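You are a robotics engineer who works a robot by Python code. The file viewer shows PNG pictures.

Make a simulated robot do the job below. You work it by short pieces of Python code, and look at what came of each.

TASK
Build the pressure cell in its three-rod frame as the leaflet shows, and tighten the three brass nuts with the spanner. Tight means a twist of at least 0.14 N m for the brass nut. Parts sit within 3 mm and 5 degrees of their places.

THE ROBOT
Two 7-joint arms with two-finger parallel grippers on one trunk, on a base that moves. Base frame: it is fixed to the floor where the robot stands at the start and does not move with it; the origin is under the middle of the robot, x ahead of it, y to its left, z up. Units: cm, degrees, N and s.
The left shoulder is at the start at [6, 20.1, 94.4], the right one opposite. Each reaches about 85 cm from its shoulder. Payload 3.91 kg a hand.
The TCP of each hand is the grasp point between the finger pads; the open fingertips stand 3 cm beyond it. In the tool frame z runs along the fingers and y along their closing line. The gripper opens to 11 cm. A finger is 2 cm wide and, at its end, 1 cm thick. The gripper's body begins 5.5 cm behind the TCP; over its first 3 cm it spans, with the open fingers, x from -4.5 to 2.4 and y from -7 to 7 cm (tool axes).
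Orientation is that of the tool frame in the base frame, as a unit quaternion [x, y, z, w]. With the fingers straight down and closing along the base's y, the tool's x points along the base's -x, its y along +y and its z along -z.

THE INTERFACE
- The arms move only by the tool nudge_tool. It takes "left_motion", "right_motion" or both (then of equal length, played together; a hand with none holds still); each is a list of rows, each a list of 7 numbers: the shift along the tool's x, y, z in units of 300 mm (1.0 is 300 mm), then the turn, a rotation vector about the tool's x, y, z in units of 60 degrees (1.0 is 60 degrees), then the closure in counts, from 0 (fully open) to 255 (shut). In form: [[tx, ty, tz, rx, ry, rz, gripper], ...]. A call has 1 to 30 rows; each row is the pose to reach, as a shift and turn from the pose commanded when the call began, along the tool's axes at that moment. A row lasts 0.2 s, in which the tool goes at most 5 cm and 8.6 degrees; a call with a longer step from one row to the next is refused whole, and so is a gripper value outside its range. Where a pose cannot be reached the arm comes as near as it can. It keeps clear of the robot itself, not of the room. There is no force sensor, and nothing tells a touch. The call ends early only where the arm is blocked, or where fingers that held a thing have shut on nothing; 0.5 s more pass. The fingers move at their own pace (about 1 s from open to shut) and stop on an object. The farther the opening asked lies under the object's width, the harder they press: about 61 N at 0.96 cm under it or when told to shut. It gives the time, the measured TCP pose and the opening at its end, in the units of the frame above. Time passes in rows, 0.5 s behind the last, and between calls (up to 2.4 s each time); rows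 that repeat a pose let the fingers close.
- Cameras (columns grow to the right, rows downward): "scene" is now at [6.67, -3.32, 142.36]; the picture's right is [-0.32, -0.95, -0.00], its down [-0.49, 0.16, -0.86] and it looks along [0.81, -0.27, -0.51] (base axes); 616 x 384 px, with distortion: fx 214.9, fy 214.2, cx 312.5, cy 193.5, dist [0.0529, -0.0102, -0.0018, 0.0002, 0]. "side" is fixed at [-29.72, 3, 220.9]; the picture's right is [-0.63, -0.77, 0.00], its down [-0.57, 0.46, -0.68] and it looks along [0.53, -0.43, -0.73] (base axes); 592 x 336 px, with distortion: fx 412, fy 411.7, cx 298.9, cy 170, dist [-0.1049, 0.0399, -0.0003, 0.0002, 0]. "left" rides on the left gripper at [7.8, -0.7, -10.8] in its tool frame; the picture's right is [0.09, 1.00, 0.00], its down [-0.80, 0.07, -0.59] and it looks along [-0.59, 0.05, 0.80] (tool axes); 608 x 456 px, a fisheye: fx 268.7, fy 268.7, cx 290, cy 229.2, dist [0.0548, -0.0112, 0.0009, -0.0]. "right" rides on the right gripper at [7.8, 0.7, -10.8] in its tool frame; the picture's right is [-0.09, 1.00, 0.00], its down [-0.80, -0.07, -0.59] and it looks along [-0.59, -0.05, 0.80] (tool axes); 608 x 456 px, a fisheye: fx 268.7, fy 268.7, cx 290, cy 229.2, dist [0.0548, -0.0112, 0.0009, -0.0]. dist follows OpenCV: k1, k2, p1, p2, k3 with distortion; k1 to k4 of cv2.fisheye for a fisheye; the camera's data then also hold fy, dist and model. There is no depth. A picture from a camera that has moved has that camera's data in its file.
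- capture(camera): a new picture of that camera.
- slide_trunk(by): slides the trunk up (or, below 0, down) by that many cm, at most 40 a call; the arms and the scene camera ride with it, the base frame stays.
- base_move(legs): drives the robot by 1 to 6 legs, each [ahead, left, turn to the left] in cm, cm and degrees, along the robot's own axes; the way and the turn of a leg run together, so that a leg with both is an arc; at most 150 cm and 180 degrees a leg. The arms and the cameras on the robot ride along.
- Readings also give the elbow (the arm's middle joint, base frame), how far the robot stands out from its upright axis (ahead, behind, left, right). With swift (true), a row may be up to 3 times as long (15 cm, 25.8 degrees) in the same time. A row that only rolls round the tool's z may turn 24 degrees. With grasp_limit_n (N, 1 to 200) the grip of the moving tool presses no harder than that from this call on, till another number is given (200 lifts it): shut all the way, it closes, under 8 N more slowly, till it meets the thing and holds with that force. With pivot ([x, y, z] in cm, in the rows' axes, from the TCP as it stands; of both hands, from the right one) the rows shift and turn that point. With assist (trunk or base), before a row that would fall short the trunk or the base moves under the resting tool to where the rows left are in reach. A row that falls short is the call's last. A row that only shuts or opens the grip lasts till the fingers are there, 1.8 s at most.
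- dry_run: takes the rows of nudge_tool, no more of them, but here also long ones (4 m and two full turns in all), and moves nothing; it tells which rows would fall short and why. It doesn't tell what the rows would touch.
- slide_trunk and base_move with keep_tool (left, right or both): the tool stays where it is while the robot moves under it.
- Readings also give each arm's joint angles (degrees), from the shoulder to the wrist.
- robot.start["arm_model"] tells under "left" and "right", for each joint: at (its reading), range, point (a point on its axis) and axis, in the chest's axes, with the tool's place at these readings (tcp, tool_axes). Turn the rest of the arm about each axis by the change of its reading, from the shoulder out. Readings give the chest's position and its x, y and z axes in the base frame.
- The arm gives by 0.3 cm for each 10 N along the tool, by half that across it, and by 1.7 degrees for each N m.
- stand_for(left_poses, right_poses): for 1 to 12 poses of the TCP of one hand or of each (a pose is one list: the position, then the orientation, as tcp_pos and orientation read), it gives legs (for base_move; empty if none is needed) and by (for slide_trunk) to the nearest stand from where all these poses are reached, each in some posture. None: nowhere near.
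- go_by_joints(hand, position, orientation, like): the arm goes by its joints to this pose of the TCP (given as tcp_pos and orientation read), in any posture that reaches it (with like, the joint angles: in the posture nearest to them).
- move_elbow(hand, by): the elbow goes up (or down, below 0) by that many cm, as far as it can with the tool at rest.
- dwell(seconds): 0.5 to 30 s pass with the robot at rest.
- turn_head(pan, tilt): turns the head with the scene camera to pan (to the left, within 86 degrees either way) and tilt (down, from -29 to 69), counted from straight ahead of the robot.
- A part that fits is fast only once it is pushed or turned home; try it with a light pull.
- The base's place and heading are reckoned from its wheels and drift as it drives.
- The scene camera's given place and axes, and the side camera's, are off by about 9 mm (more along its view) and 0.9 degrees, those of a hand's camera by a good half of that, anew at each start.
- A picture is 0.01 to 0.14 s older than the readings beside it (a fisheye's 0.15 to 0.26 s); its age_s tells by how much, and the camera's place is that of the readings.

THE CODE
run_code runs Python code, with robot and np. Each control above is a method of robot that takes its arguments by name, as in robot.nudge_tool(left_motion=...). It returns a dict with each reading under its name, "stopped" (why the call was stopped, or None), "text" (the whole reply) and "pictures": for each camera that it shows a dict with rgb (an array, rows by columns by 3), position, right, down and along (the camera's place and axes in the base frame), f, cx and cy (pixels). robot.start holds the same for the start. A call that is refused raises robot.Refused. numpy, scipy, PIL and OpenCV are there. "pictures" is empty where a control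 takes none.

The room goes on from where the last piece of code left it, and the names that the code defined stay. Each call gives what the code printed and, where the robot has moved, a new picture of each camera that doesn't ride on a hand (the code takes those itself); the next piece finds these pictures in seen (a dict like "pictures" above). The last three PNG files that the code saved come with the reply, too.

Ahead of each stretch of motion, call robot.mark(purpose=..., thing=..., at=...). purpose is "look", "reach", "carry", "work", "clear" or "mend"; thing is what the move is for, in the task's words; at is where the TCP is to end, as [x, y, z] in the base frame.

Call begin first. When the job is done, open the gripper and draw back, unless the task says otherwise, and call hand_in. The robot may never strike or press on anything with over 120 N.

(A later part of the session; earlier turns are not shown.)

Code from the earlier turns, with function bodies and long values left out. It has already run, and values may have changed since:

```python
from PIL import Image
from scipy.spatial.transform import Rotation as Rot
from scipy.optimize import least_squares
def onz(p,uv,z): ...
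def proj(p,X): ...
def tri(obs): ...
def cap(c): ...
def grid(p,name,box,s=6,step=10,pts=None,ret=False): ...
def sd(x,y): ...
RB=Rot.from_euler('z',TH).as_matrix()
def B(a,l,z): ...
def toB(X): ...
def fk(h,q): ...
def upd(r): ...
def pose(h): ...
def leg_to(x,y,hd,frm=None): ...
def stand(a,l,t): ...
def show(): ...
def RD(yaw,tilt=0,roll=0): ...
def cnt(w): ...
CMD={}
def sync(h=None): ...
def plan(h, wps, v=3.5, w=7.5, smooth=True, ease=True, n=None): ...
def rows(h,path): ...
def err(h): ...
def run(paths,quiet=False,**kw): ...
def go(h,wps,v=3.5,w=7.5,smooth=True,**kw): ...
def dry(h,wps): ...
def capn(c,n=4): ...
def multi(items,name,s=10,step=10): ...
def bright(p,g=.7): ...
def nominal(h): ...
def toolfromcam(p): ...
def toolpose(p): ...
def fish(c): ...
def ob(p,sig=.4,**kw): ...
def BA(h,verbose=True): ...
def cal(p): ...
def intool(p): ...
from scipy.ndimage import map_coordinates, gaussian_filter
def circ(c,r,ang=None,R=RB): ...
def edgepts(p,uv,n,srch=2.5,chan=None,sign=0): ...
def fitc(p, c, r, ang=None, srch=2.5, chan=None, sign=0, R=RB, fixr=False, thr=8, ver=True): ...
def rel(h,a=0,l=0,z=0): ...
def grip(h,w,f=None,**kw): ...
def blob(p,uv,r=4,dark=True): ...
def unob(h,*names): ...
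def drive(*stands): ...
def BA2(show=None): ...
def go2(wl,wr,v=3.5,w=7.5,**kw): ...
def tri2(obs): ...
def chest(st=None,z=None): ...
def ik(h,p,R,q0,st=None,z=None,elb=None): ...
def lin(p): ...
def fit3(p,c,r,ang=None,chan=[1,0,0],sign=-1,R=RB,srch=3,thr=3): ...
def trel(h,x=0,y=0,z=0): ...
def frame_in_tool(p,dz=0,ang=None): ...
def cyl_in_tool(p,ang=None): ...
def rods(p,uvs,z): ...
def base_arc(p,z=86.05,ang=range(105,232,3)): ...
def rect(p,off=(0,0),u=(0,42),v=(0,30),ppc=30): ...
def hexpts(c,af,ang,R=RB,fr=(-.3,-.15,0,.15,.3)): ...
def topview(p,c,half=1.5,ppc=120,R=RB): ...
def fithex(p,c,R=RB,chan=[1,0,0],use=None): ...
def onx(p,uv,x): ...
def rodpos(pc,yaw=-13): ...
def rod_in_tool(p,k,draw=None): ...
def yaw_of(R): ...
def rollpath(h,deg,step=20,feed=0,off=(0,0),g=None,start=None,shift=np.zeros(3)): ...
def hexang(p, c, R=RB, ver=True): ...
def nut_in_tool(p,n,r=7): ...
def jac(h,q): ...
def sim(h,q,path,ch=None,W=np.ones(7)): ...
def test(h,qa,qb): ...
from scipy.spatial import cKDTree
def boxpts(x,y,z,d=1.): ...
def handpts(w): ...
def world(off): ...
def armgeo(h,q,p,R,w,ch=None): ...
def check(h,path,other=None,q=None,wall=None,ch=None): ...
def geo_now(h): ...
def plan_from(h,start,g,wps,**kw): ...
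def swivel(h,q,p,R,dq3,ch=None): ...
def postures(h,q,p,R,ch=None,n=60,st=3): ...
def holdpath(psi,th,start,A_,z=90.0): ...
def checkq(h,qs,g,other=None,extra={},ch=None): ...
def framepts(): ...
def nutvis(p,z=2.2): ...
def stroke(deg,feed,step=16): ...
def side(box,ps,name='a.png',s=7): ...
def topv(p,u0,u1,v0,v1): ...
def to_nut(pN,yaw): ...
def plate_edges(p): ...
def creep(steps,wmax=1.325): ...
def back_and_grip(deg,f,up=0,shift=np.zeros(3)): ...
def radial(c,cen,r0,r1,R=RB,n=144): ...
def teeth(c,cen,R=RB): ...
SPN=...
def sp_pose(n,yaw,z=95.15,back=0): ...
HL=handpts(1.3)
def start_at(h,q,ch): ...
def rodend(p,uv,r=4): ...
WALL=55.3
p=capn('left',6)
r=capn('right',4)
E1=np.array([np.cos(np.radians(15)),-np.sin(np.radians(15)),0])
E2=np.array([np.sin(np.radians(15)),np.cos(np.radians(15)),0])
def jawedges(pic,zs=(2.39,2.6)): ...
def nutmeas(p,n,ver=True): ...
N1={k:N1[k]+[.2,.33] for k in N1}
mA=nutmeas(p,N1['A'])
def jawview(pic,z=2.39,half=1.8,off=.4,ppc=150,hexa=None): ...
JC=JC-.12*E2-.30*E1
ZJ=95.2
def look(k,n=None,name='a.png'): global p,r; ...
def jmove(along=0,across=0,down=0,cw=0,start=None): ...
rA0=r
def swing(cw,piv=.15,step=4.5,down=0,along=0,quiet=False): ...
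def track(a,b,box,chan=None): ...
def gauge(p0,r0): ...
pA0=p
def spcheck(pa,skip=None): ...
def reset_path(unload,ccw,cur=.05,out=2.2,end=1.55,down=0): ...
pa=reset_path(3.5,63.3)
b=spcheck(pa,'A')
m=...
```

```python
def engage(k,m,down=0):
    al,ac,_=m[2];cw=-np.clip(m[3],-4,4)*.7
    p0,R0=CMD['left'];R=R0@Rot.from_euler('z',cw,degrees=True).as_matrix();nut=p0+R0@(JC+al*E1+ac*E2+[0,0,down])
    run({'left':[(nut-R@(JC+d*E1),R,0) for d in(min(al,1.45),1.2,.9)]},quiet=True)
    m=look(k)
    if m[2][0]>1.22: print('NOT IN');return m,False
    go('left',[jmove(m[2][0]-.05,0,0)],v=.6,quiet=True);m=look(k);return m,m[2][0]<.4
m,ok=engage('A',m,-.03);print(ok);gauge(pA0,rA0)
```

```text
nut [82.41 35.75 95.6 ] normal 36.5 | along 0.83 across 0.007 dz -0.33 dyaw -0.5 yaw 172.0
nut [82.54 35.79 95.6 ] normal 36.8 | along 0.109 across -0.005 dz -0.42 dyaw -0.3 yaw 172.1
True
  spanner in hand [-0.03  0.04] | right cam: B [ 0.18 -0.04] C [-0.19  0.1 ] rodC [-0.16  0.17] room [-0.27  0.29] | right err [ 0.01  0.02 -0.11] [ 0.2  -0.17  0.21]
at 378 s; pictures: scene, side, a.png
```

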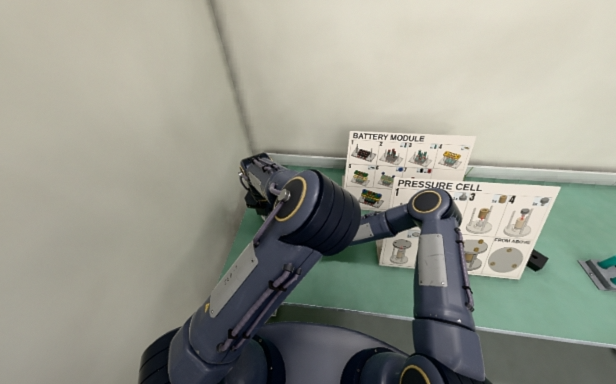

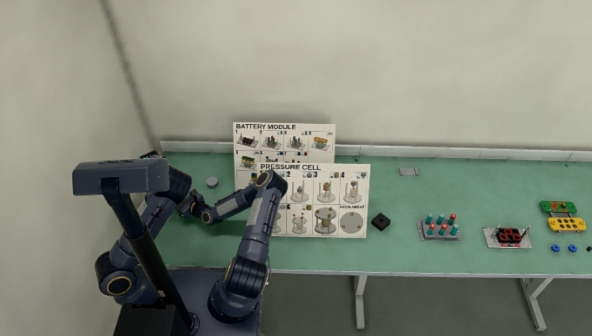

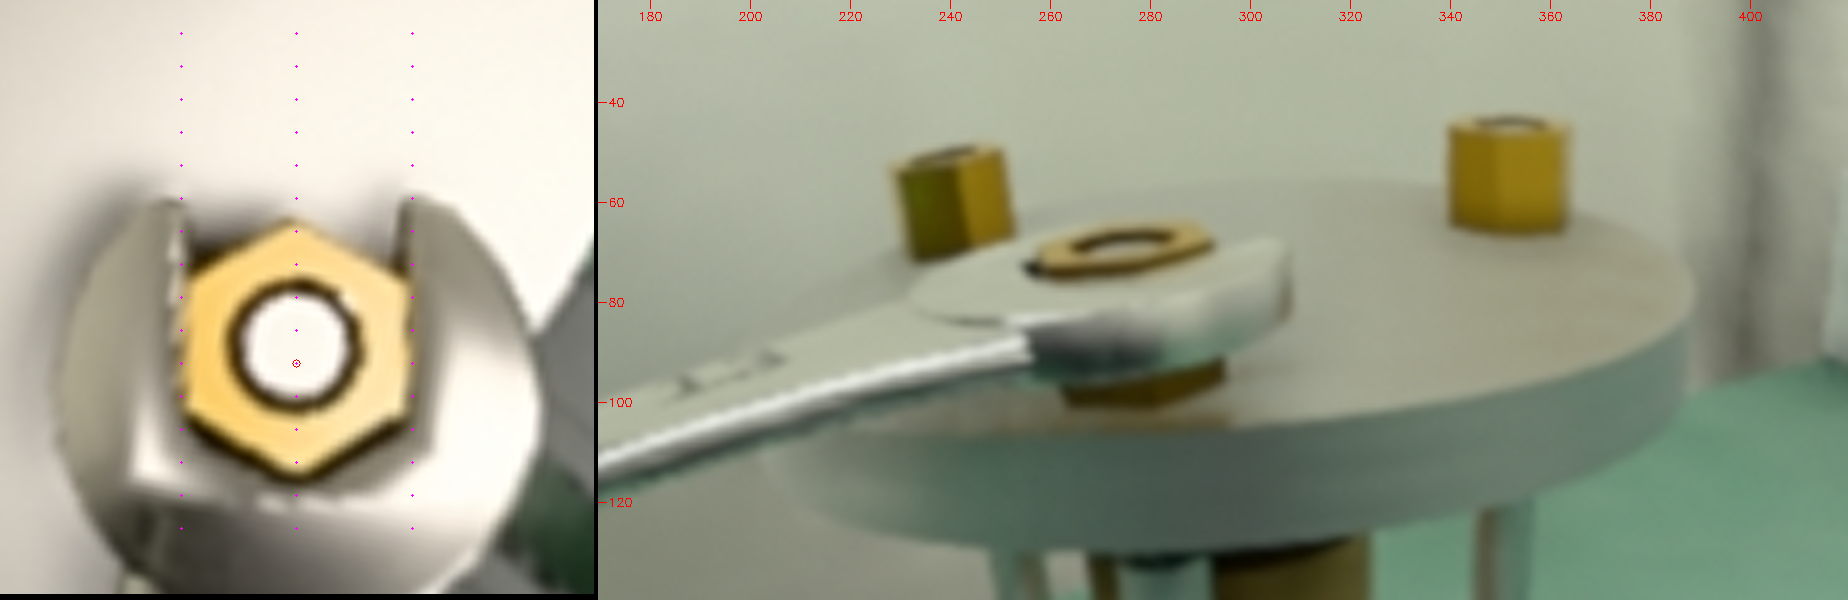

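```python
grip('right',0,25)
pA1=capn('left',4);rA1=capn('right',4)
swing(21,piv=.1,down=.04)
m=look('A');gauge(pA1,rA1)
```

```text
right at [81.53 34.09 89.78] err [ 0.02  0.02 -0.12] [ 0.25 -0.11  0.12] w 0.74 elb [ 67.71  -6.19 113.5 ] q [7.2, 81.4, 30.4, 97.9, -41.7, -39.5, 144.9]
left at [76.37 38.84 97.65] err [-0.01  0.14 -0.03] [-0.09 -0.24  0.14] w 1.29 elb [ 53.73  23.47 133.52] q [-52.1, 61.4, -77.3, 101.8, 46.8, 60.3, 116.6]
nut [82.52 35.77 95.6 ] normal 20.2 | along 0.076 across -0.026 dz -0.32 dyaw 4.1 yaw 151.2
  spanner in hand [-0.21 -0.33] | right cam: B [-0.01  0.07] C [-0.03 -0.07] rodC [-0.06 -0.08] room [-0.11 -0.02] | right err [ 0.02  0.02 -0.12] [ 0.25 -0.11  0.12]
at 380 s; pictures: scene, side, a.png
```

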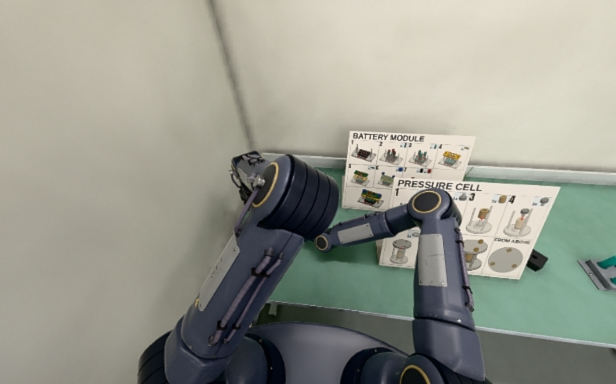

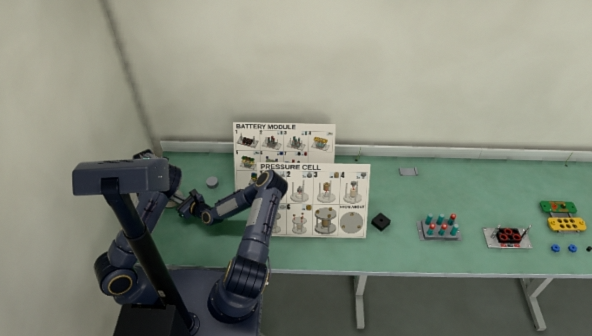

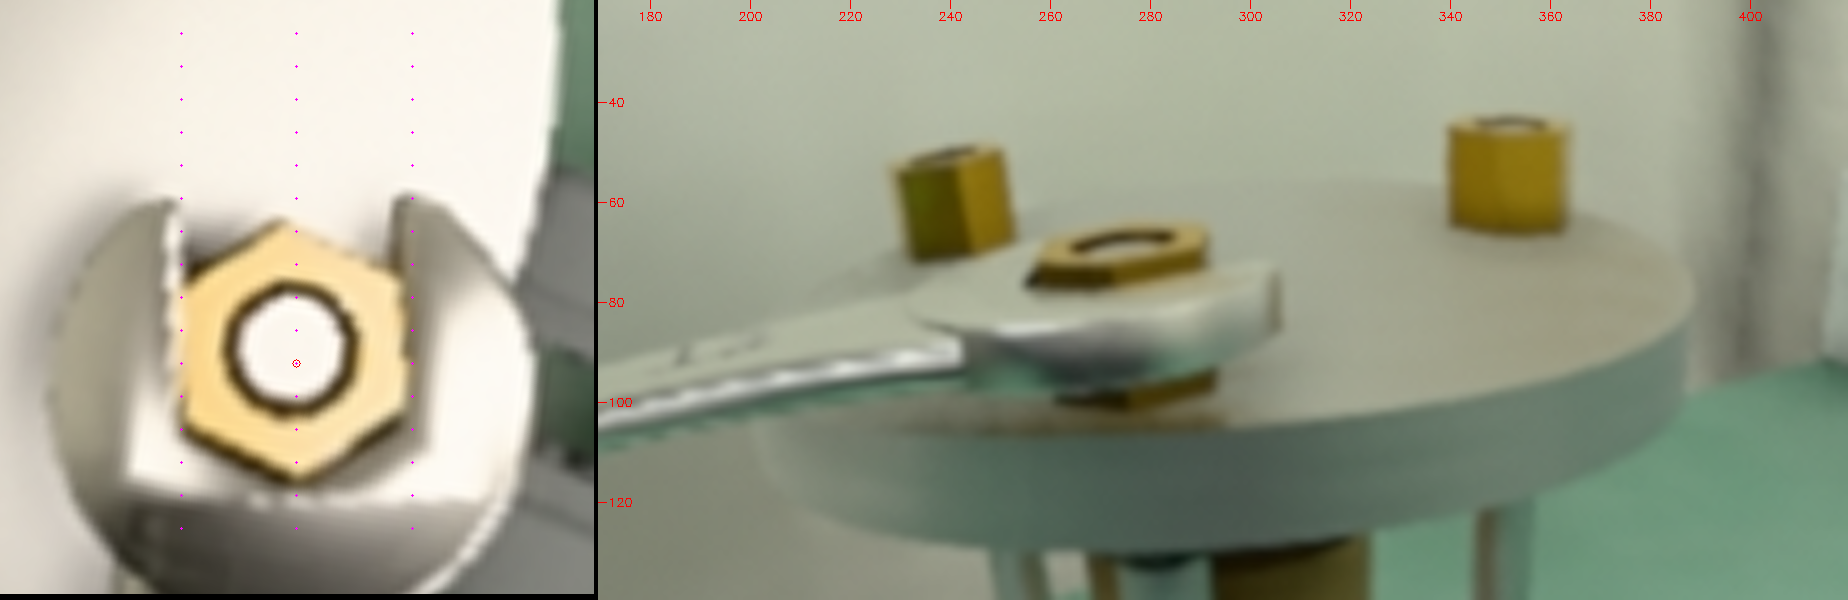

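```python
swing(21,piv=.08)
m=look('A');gauge(pA1,rA1)
```

```text
left at [77.94 40.85 97.6 ] err [ 0.04  0.17 -0.08] [-0.11  0.01  0.3 ] w 1.29 elb [ 54.9   26.6  134.53] q [-46.5, 57.6, -72.8, 98.1, 41.2, 58.9, 97.9]
nut [82.51 35.84 95.6 ] normal 59.3 | along 0.098 across -0.031 dz -0.4 dyaw 4.0 yaw 130.3
  spanner in hand [-0.33 -0.41] | right cam: B [-0.48  0.25] C [ 0.13 -0.14] rodC [-0.05 -0.1 ] room [-0.05 -0.02] | right err [ 0.02  0.02 -0.12] [ 0.25 -0.11  0.12]
at 382 s; pictures: scene, side, a.png
```

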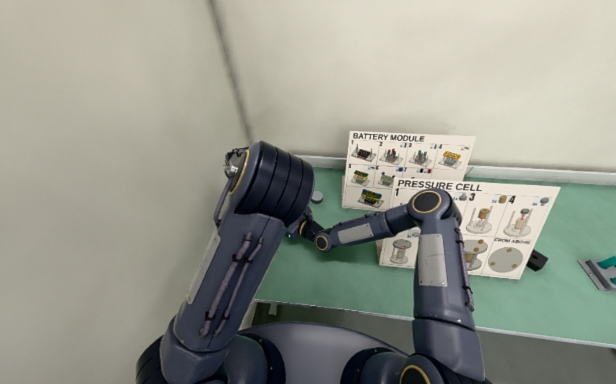

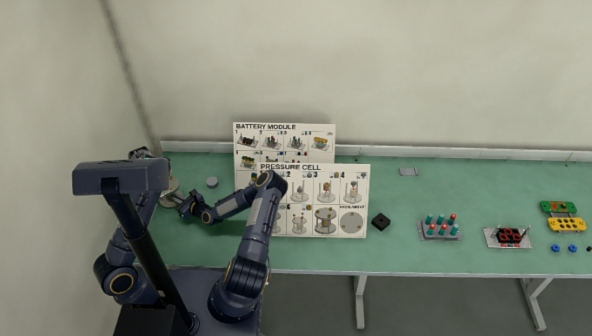

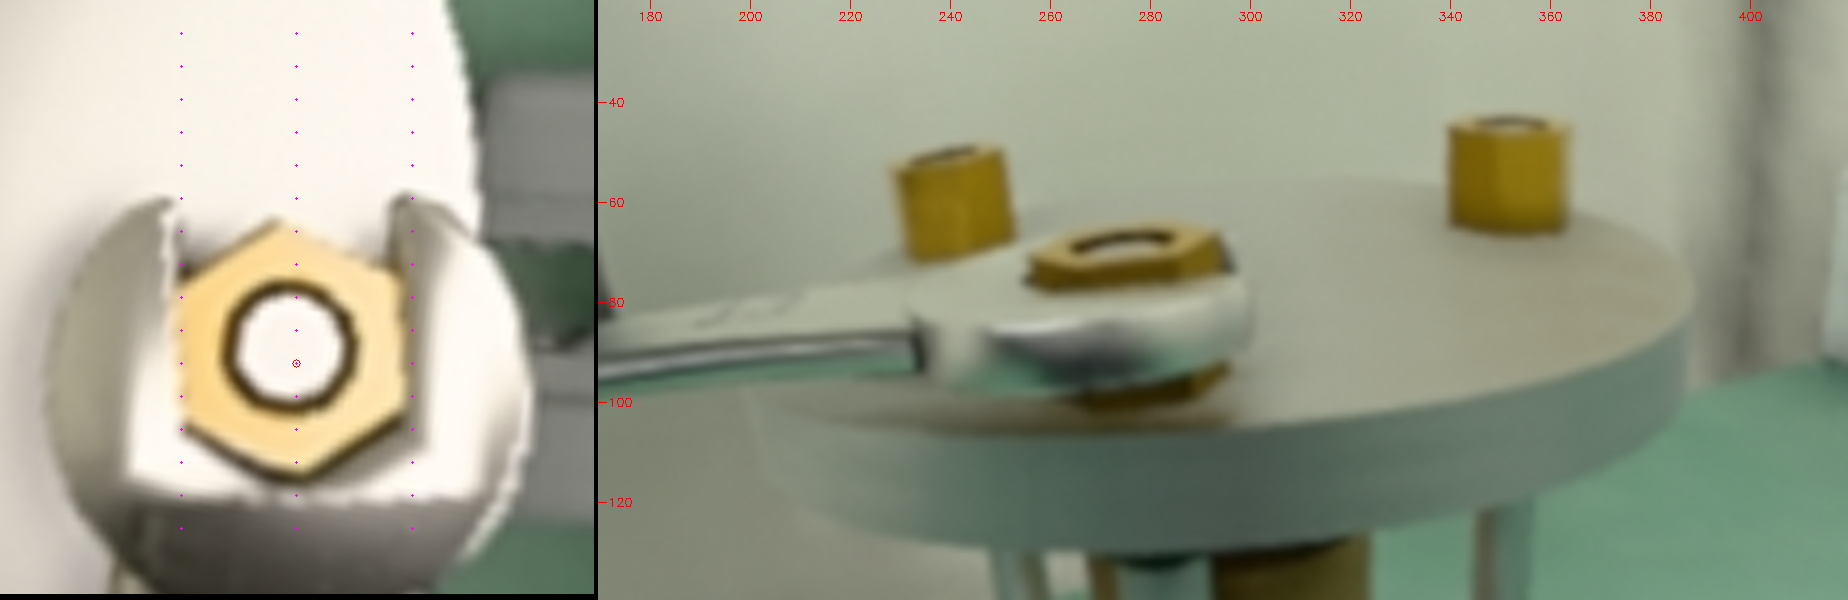

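```python
swing(22,piv=.08)
m=look('A');gauge(pA1,rA1)
grid(r,'b.png',(190,30,400,240),5,20)
```

```text
left at [80.11 42.12 97.56] err [-0.03  0.09 -0.12] [0.03 0.11 0.6 ] w 1.29 elb [ 56.58  29.02 134.16] q [-41.1, 55.9, -68.3, 92.9, 36.6, 58.9, 79.2]
nut [82.52 35.79 95.6 ] normal 38.4 | along 0.094 across -0.046 dz -0.38 dyaw 4.7 yaw 108.7
  spanner in hand [-0.43 -0.42] | right cam: B [-0.41  0.08] C [ 0.47 -0.21] rodC [-0.03 -0.05] room [-0.04  0.05] | right err [ 0.02  0.02 -0.12] [ 0.25 -0.11  0.12]
at 383 s; pictures: scene, side, a.png, b.png
```

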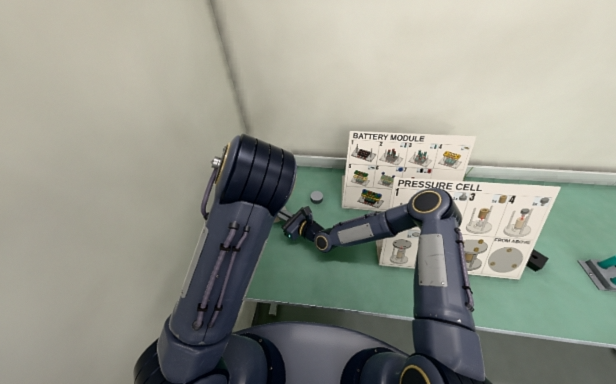

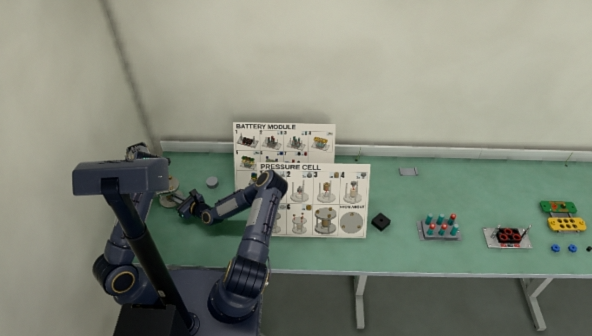

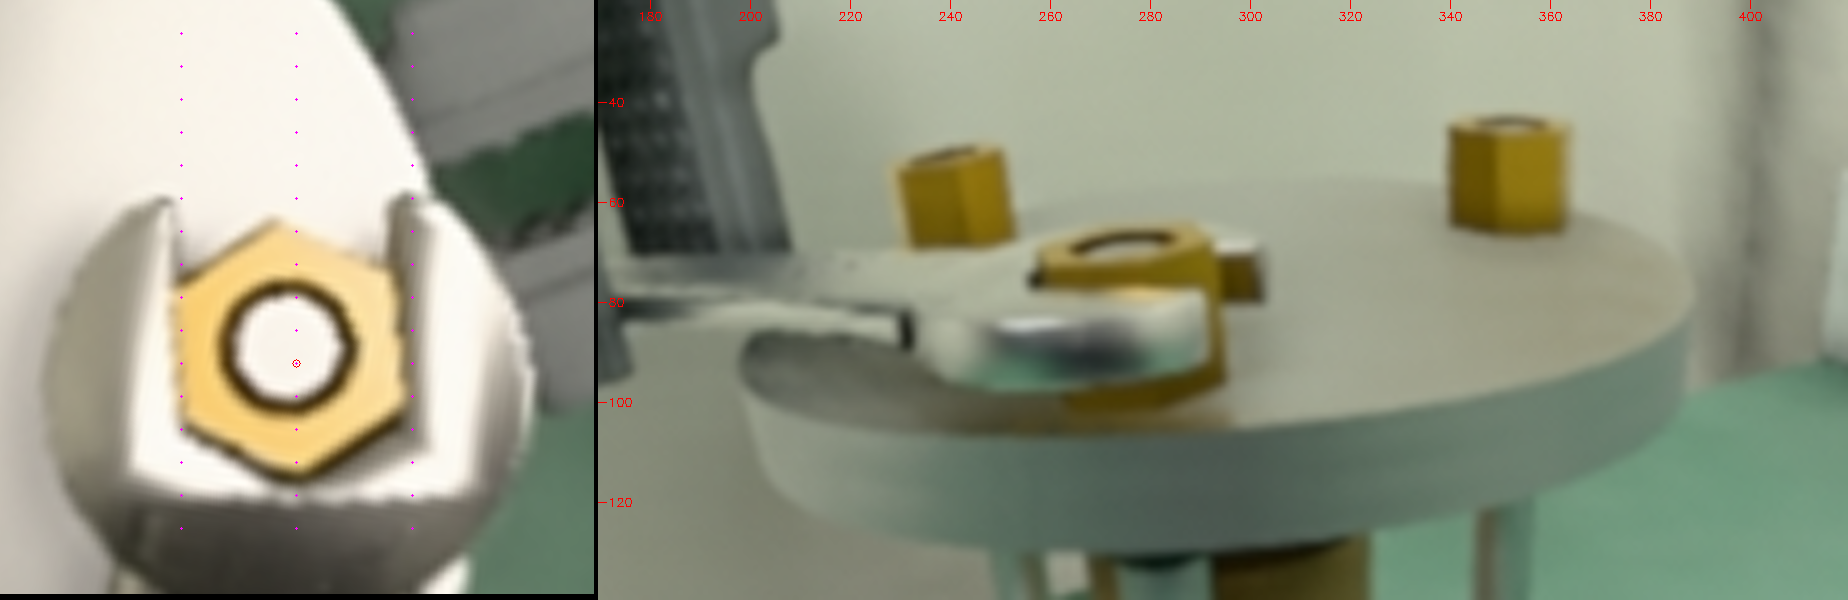

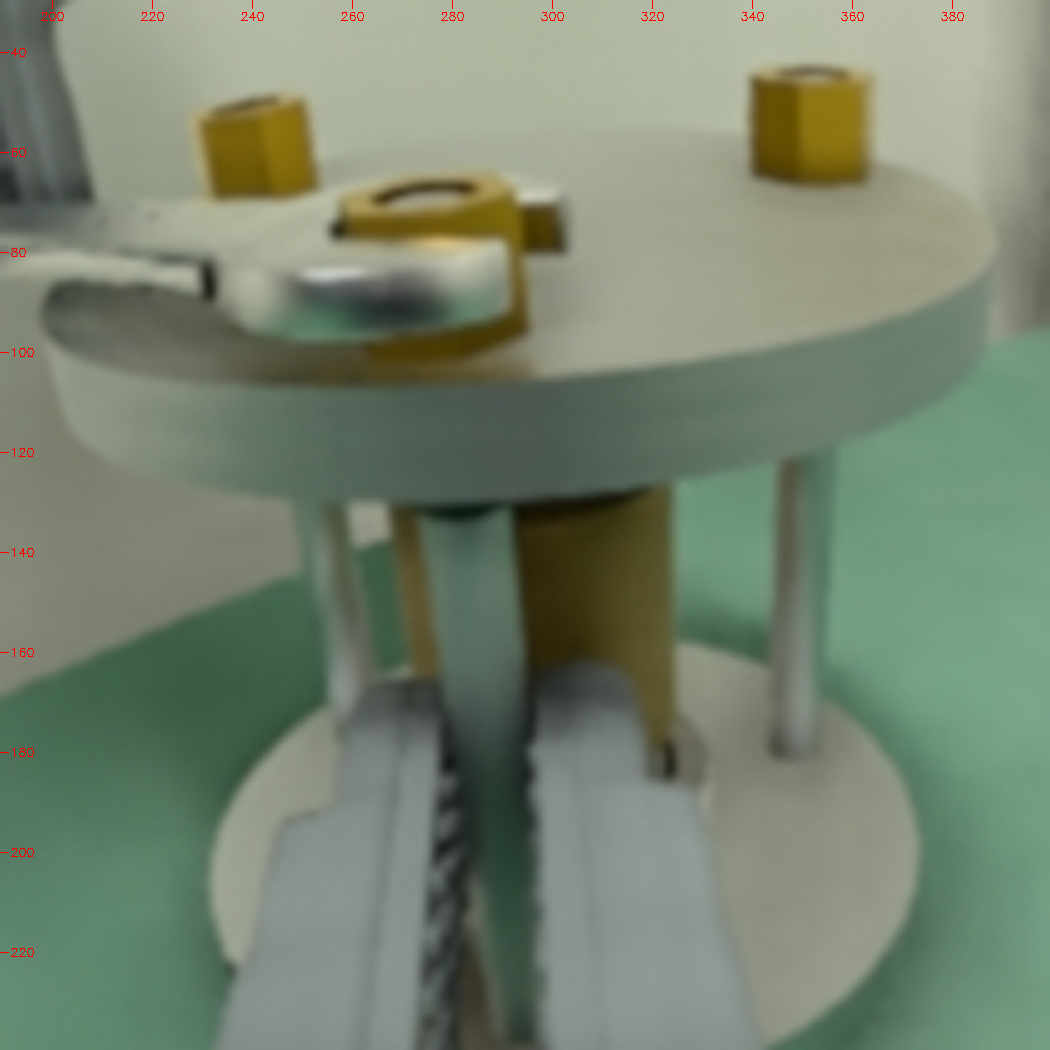

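```python
def vedge(pic,u0,u1,v0,v1,ch=[1,1,1]):
    im=lin(pic)['rgb'][v0:v1,u0:u1].astype(float)@np.array(ch);g=np.abs(np.gradient(im.mean(1)));i=np.argmax(g);s_=np.arange(max(i-3,0),min(i+4,len(g)));w=np.clip(g[s_]-.2*g[i],0,None);return round(v0+(w*s_).sum()/w.sum(),2)
for n_,q in(('A0',rA0),('A1',rA1),('now',r)):
    print(n_,'plate under (front)',vedge(q,258,266,122,138),'under right',vedge(q,328,340,118,134),'under far right',vedge(q,362,372,106,122),'nut top',vedge(q,268,282,59,68,[0,0,1]),'nutC top',vedge(q,346,358,37,46,[0,0,1]),'base',vedge(q,340,350,228,250))
multi([(rA1,(250,55,305,135)),(r,(250,55,305,135))],'a.png',12,5)
```

```text
A0 plate under (front) 129.92 under right 124.34 under far right 115.49 nut top 64.81 nutC top 42.42 base 237.13
A1 plate under (front) 129.98 under right 124.34 under far right 115.47 nut top 65.0 nutC top 42.57 base 237.06
now plate under (front) 130.13 under right 124.31 under far right 115.39 nut top 65.37 nutC top 42.48 base 237.02
at 383 s; pictures: a.png
```

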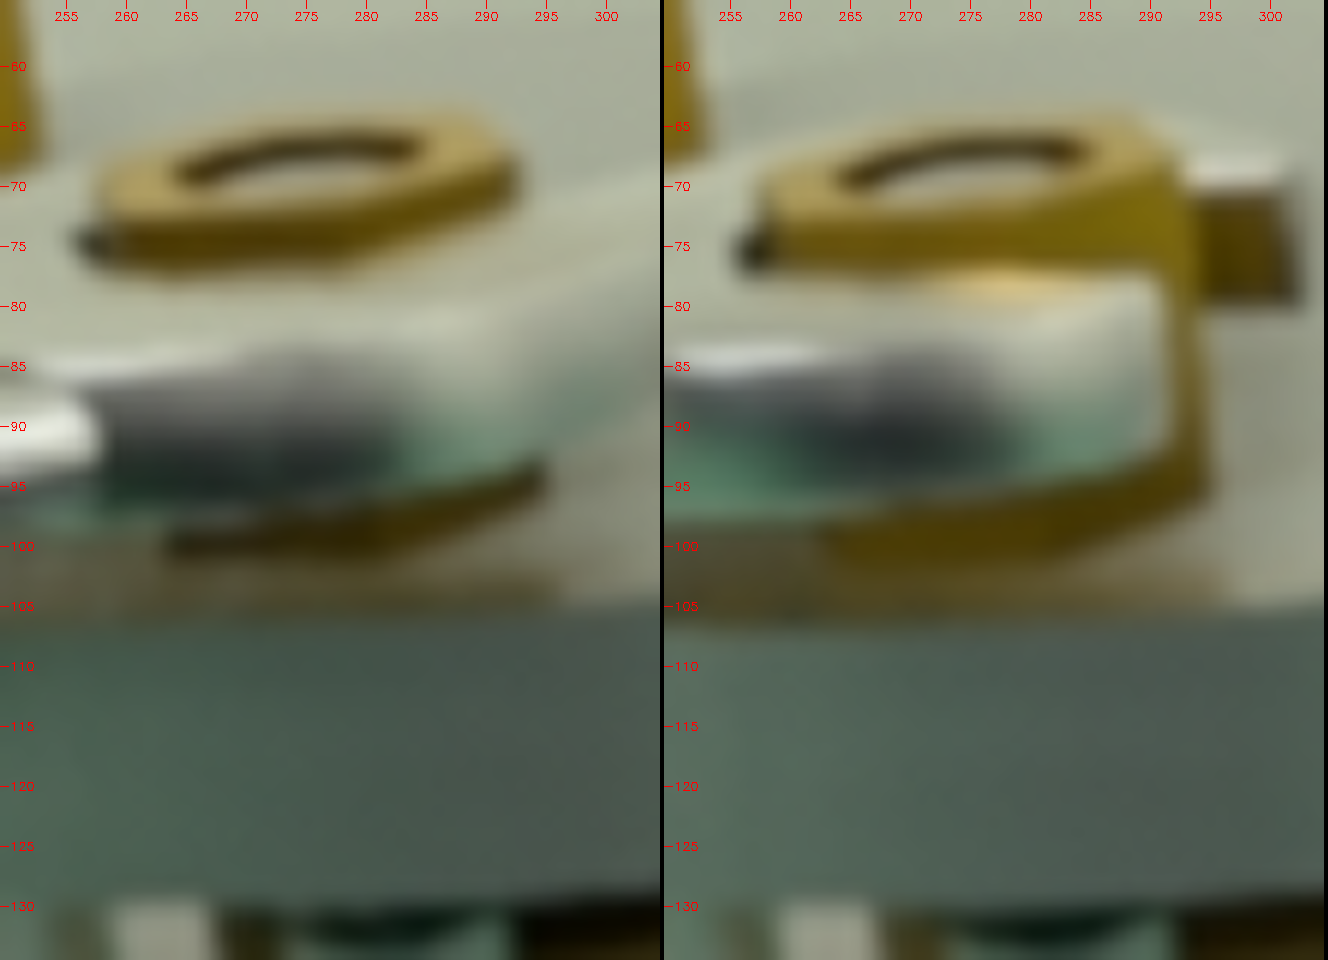

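```python
def flex(pic):
    it=intool(pic);im=lin(it)['rgb'].astype(float).mean(2);t=np.arange(-1.9,-1.2,.01);F=0
    for d in np.arange(-.35,.06,.04):
        uv=proj(it,JC+d*E1+t[:,None]*E2);F=F+map_coordinates(im,[uv[:,1],uv[:,0]],order=3)
    g=np.abs(np.gradient(F));w=np.clip(g-.6*g.max(),0,None);return round((w*t).sum()/w.sum(),3)
pA2=p;print(flex(pA0),flex(pA1),flex(pA2))
p0,R0=CMD['left'];o=JC+.09*E1;R=R0@Rot.from_euler('z',2.5,degrees=True).as_matrix()
run({'left':[(p0+R0@o-R@o,R,0)]},grasp_limit_n=12)
m=look('A');gauge(pA1,rA1);print(flex(p))
```

```text
-1.522 -1.525 -1.574
left at [80.32 42.27 97.68] err [-0.1   0.14  0.  ] [-0.01  0.36  0.27] w 1.34 elb [ 56.91  29.53 134.2 ] q [-40.3, 55.8, -67.5, 91.9, 35.8, 59.2, 77.0]
nut [82.53 35.88 95.6 ] normal 35.6 | along 0.097 across -0.079 dz -0.37 dyaw 4.8 yaw 105.8
  spanner in hand [-0.69 -0.37] | right cam: B [-0.29  0.12] C [ 0.55 -0.17] rodC [ 0.03 -0.06] room [-0.05  0.09] | right err [ 0.01  0.02 -0.12] [ 0.25 -0.11  0.12]
-1.588
at 384 s; pictures: scene, side, a.png
```

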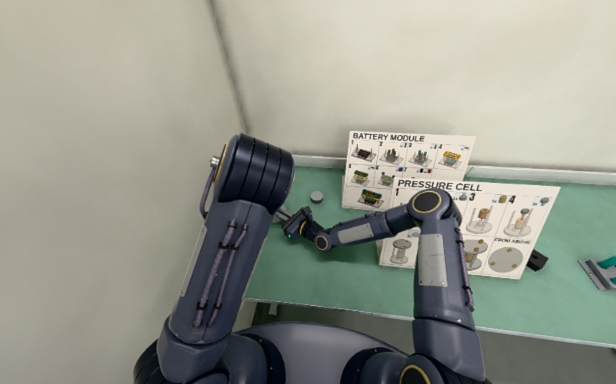

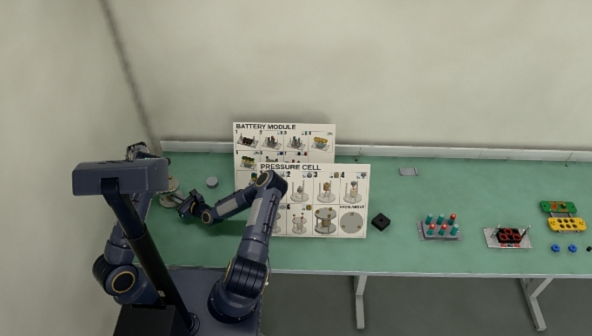

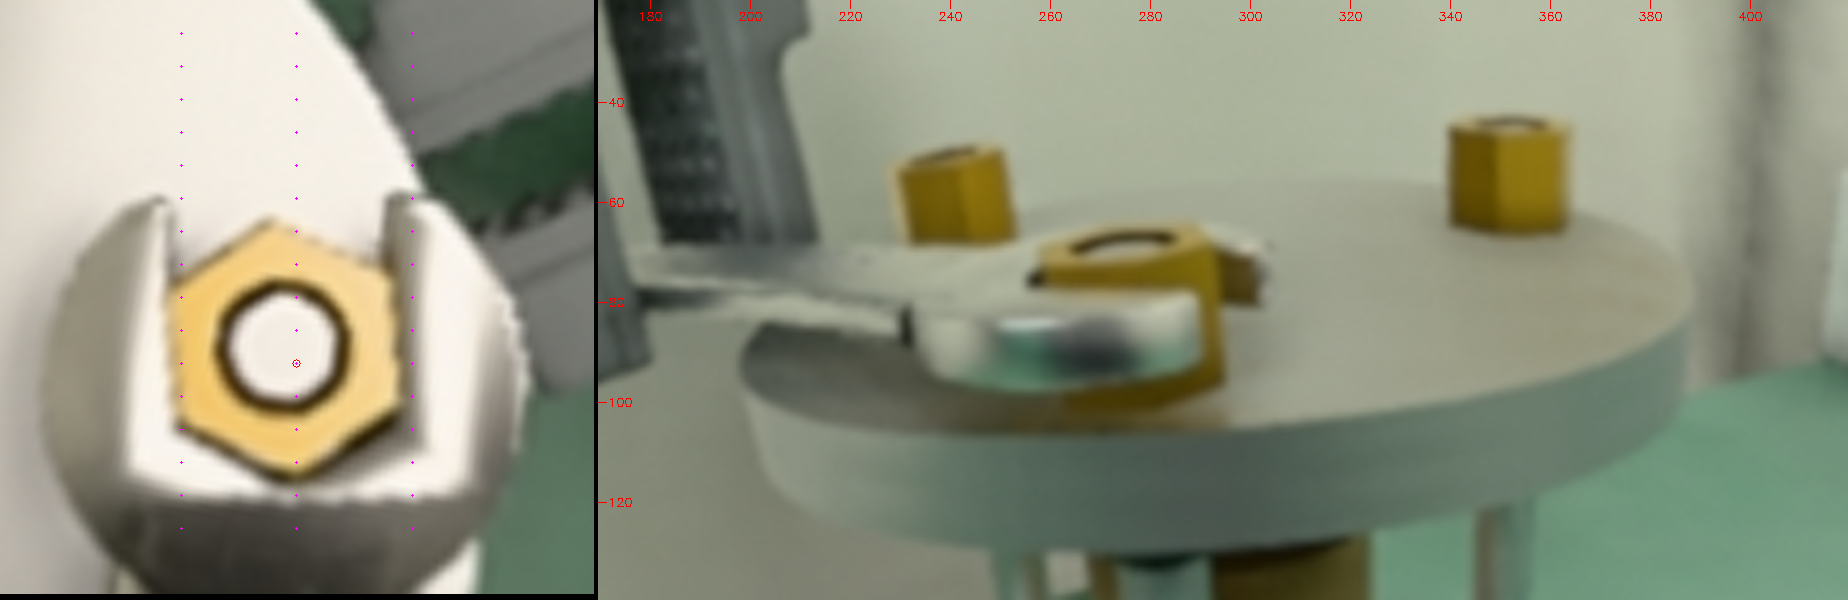

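```python
HEAD=np.array([JC+d*E1+s_*t*E2 for s_ in(-1,1) for d,t in((.98,.7),(.98,.9),(.7,1.2),(.3,1.45),(-.2,1.52),(-.7,1.4),(-1.2,1.0),(.5,.7),(0,.7))]);SPN=np.vstack([SPN,HEAD])
def off_path(unload,cur=.09):
    p0,R0=CMD['left'];nut=p0+R0@(JC+cur*E1);R=R0@Rot.from_euler('z',-unload,degrees=True).as_matrix()
    return [(nut-R@(JC+d*E1),R,0) for d in(cur,.6,1.4,2.2)]
mB=nutmeas(pA1,N1['B']-[0,.08]);N1['B']=np.array([84.04,42.2]);N1['A']=np.array([82.52,35.8])
OFF=RB@np.array([0,-.15,.08])
pa=off_path(4.5)
t1,R1=sp_pose(N1['B'],181.5,ZJ,2.4);t2,_=sp_pose(N1['B'],181.5,ZJ,1.6);tm,Rm=sp_pose((80.9,39.3),143,ZJ)
pa+=plan_from('left',pa[-1][:2],0,[(tm+OFF,Rm,None),(t1+OFF,R1,None)],w=8.2,ease=False)+[((t1+t2)/2+OFF,R1,0),(t2+OFF,R1,0)]
b=spcheck(pa[:4],'A');b2=spcheck(pa[4:-2]);check('left',pa)
if min(b.min(),b2.min())>.45:
    robot.mark(purpose='reach',thing='first brass nut',at=[float(x) for x in sp_pose(N1['B'],181.5,ZJ)[0]])
    run({'left':pa,'right':[(*CMD['right'],0)]},grasp_limit_n=60);m=look('B');gauge(pA1,rA1)
```

```text
nut [83.96 42.18 95.6 ] normal 46.0 | along 2.302 across -6.165 dz -0.41 dyaw 8.9 yaw 172.1
clear: wall, right hand, nuts [3.  4.4 1.6]
clear: wall, right hand, nuts [3.6 4.6 0.5]
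{'wall': (5.0, 'body', 6)}
  q end [-50.87  65.76 -83.27 102.52  52.56  64.43 139.76] min [-52.  55. -84.  93.  37.  58.  78.] max [-41.  66. -68. 104.  53.  64. 140.] elbow [ 54.74  22.44 131.62]
left at [75.73 41.11 97.58] err [-0.01 -0.07 -0.09] [-0.04  0.11 -0.07] w 1.26 elb [ 54.71  22.89 132.13] q [-50.9, 64.8, -83.2, 103.0, 51.9, 63.9, 139.3]
right at [81.52 34.1  89.79] err [ 0.01  0.02 -0.11] [ 0.08 -0.19 -0.04] w 0.72 elb [ 67.66  -6.27 113.77] q [7.1, 81.4, 30.3, 98.0, -41.4, -39.6, 144.6]
nut [83.96 42.11 95.6 ] normal 46.1 | along 1.581 across -0.116 dz -0.43 dyaw -0.3 yaw -178.6
  spanner in hand [ 0.07 -0.27] | right cam: B [ 0.31 -1.62] C [ 0.39 -0.18] rodC [-0.05 -0.15] room [-0.22 -0.02] | right err [ 0.01  0.02 -0.11] [ 0.08 -0.19 -0.04]
at 387 s; pictures: scene, side, a.png
```

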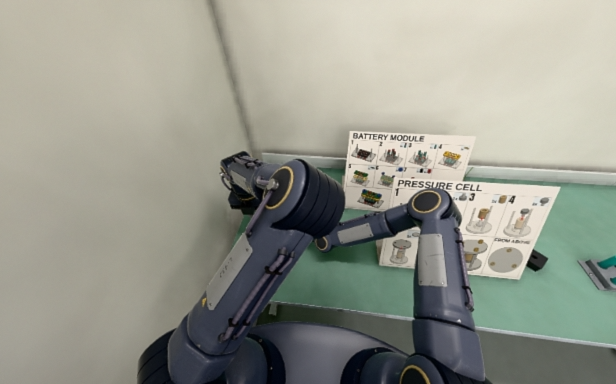

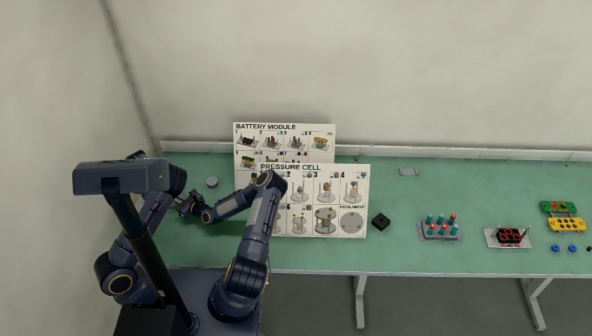

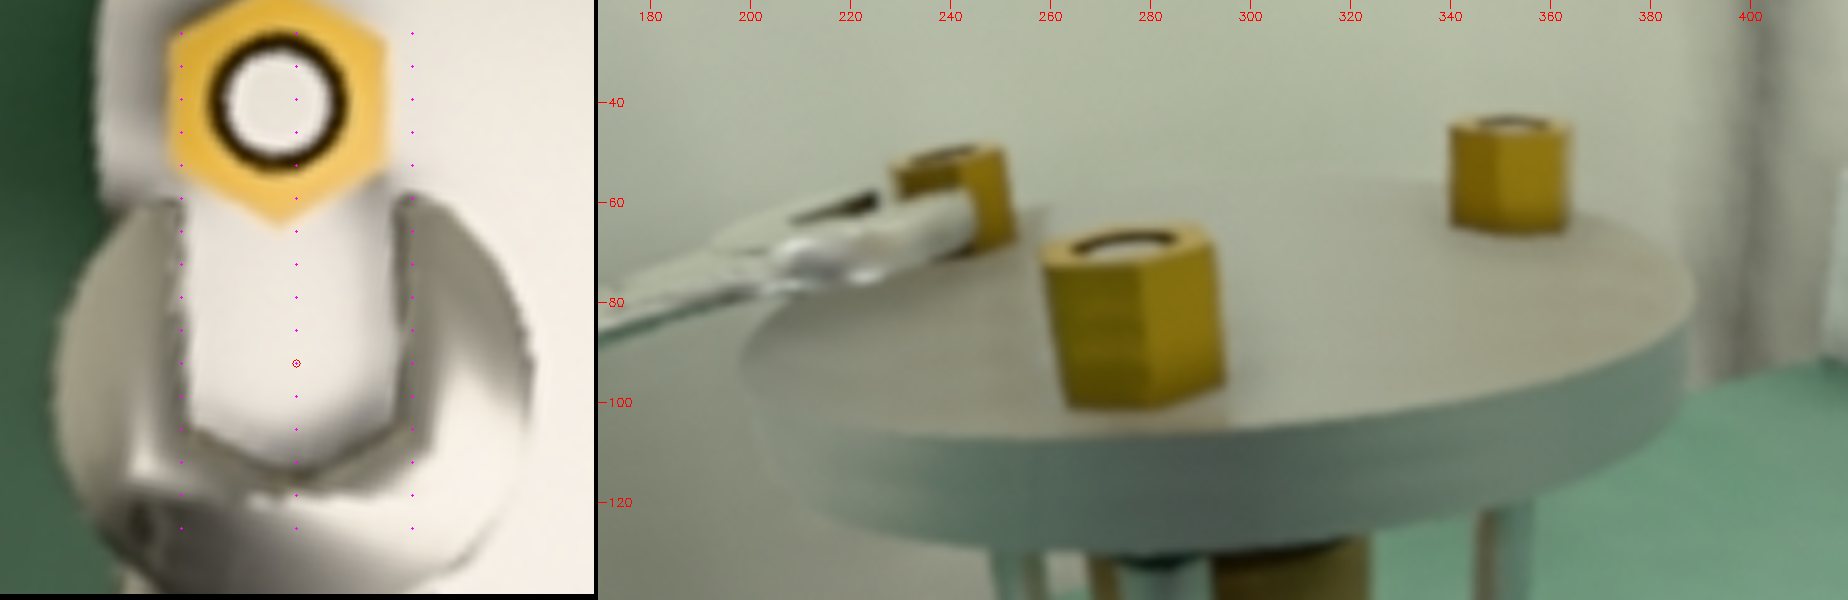

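```python
N1['B']=m[0][:2].copy()
m,ok=engage('B',m,-.04);print(ok,flex(p));gauge(pA1,rA1);pB0=p;rB0=r
```

```text
nut [84.1  42.21 95.6 ] normal 46.2 | along 0.922 across 0.014 dz -0.36 dyaw 0.0 yaw -178.8
nut [84.33 42.24 95.6 ] normal 46.1 | along 0.414 across 0.022 dz -0.39 dyaw 0.1 yaw -179.0
False -1.456
  spanner in hand [ 0.13 -0.23] | right cam: B [-1.07 -3.45] C [ 0.5  -0.29] rodC [ 0.11 -0.29] room [-0.11 -0.09] | right err [ 0.01  0.02 -0.11] [ 0.08 -0.19 -0.04]
at 389 s; pictures: scene, side, a.png
```

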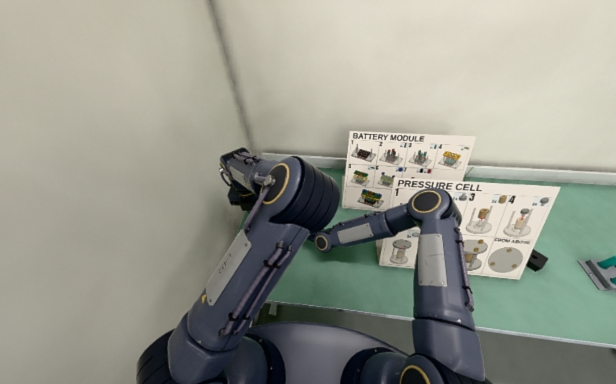

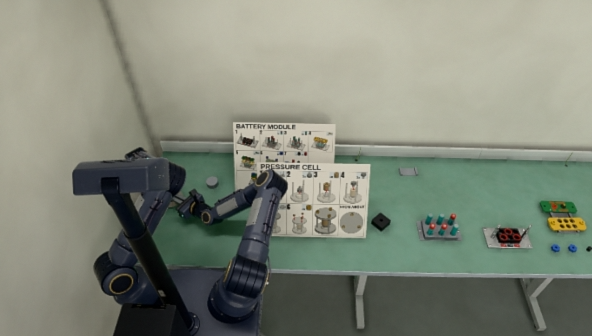

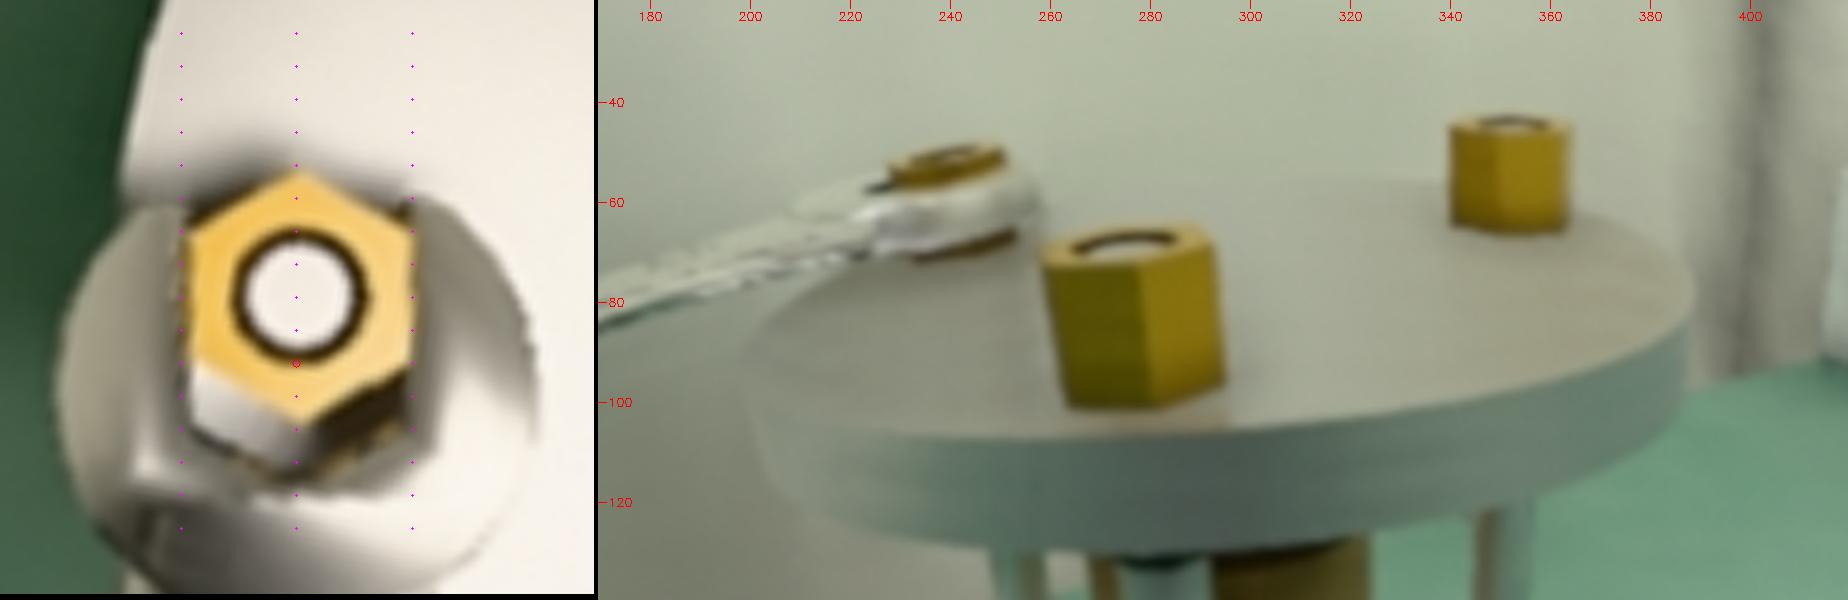

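```python
for y in(145,140,136): spcheck([(*sp_pose(N1['B']+[0,.1],y,ZJ),0)],'B')
robot.mark(purpose='work',thing='first brass nut',at=[float(x) for x in sp_pose(N1['B'],138,ZJ)[0]])
swing(22,piv=.08,along=.12)
m=look('B');gauge(pB0,rB0);print(flex(p))
```

```text
clear: wall, right hand, nuts [2.3 6.  4.3]
clear: wall, right hand, nuts [1.8 6.1 4.3]
clear: wall, right hand, nuts [1.5 6.1 4.3]
left at [77.49 44.37 97.49] err [-0.16 -0.02 -0.22] [-0.36  0.05  0.29] w 1.26 elb [ 56.92  26.21 132.47] q [-43.9, 61.0, -79.4, 98.3, 47.4, 62.6, 117.7]
nut [83.97 42.23 95.6 ] normal 28.1 | along 0.039 across 0.012 dz -0.39 dyaw 3.6 yaw 159.5
  spanner in hand [ 0.58 -0.29] | right cam: B [ 0.25 -0.51] C [-0.04 -0.06] rodC [ 0.01 -0.09] room [-0.06 -0.17] | right err [ 0.01  0.03 -0.11] [ 0.06 -0.08 -0.11]
-1.456
at 390 s; pictures: scene, side, a.png
```

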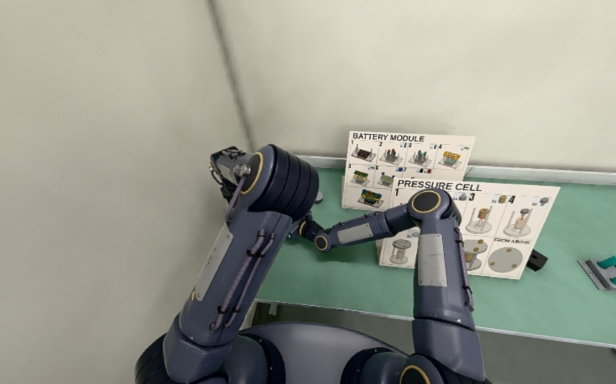

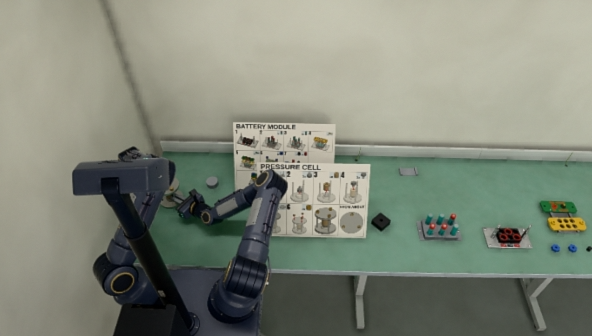

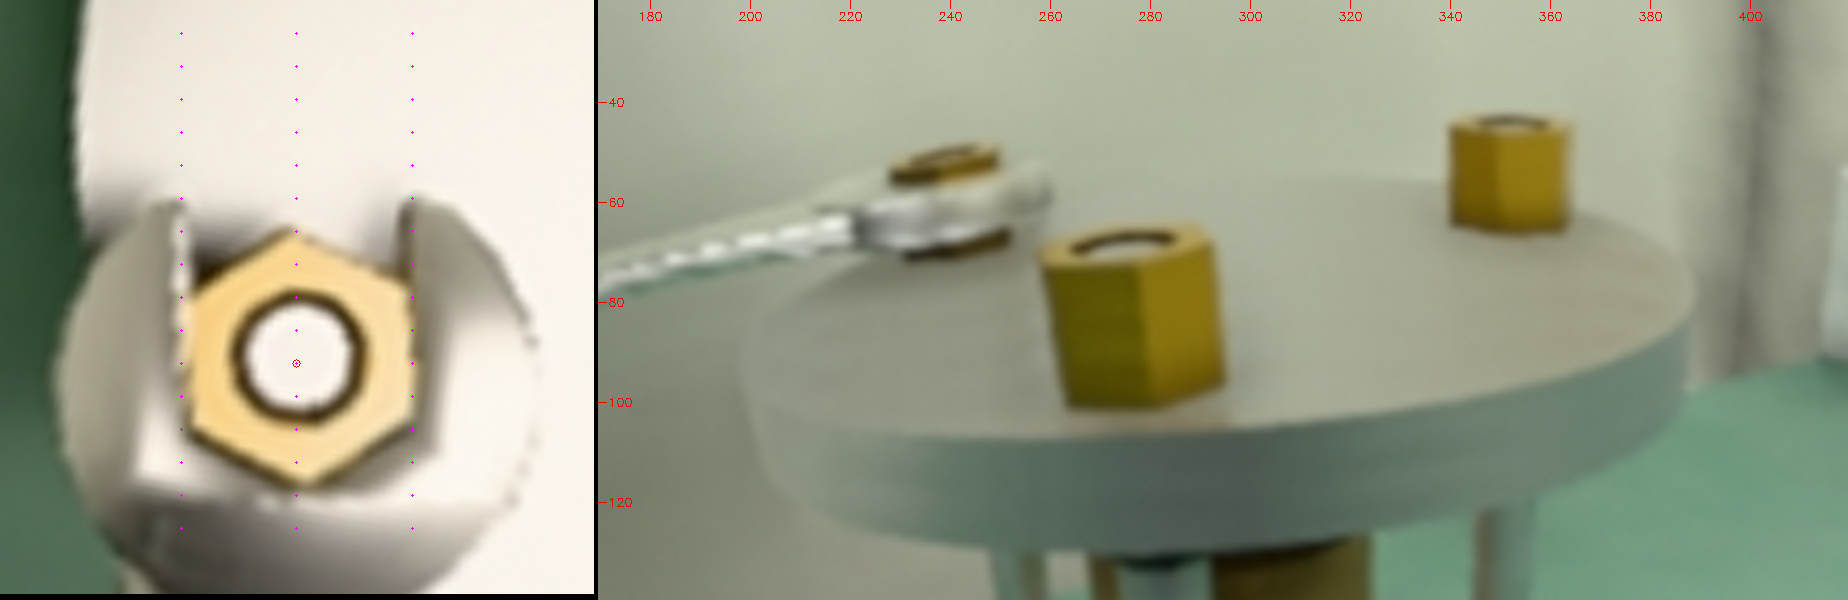

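```python
grip('right',0,8)
swing(21,piv=.05)
m=look('B');gauge(pB0,rB0);print(flex(p))
Image.fromarray(np.hstack([p['rgb'],r['rgb']])).resize((1824,684),Image.BICUBIC).save('b.png')
```

```text
right at [81.52 34.11 89.79] err [ 0.01  0.03 -0.11] [ 0.19 -0.18  0.05] w 0.76 elb [ 67.82  -6.39 113.77] q [7.1, 81.5, 30.3, 97.9, -41.5, -39.5, 144.7]
left at [78.71 46.51 97.71] err [-0.15 -0.05 -0.  ] [-0.46  0.    0.26] w 1.26 elb [ 57.83  29.3  133.7 ] q [-38.7, 57.2, -74.7, 95.0, 42.3, 60.6, 98.5]
nut [83.93 42.18 95.6 ] normal 7.4 | along 0.035 across 0.014 dz -0.32 dyaw 3.8 yaw 138.5
  spanner in hand [ 0.47 -0.31] | right cam: B [ 0.98 -0.69] C [ 0.18 -0.12] rodC [0.37 0.17] room [0.28 0.01] | right err [ 0.    0.04 -0.12] [ 0.26 -0.23  0.04]
-1.473
at 392 s; pictures: scene, side, a.png, b.png
```

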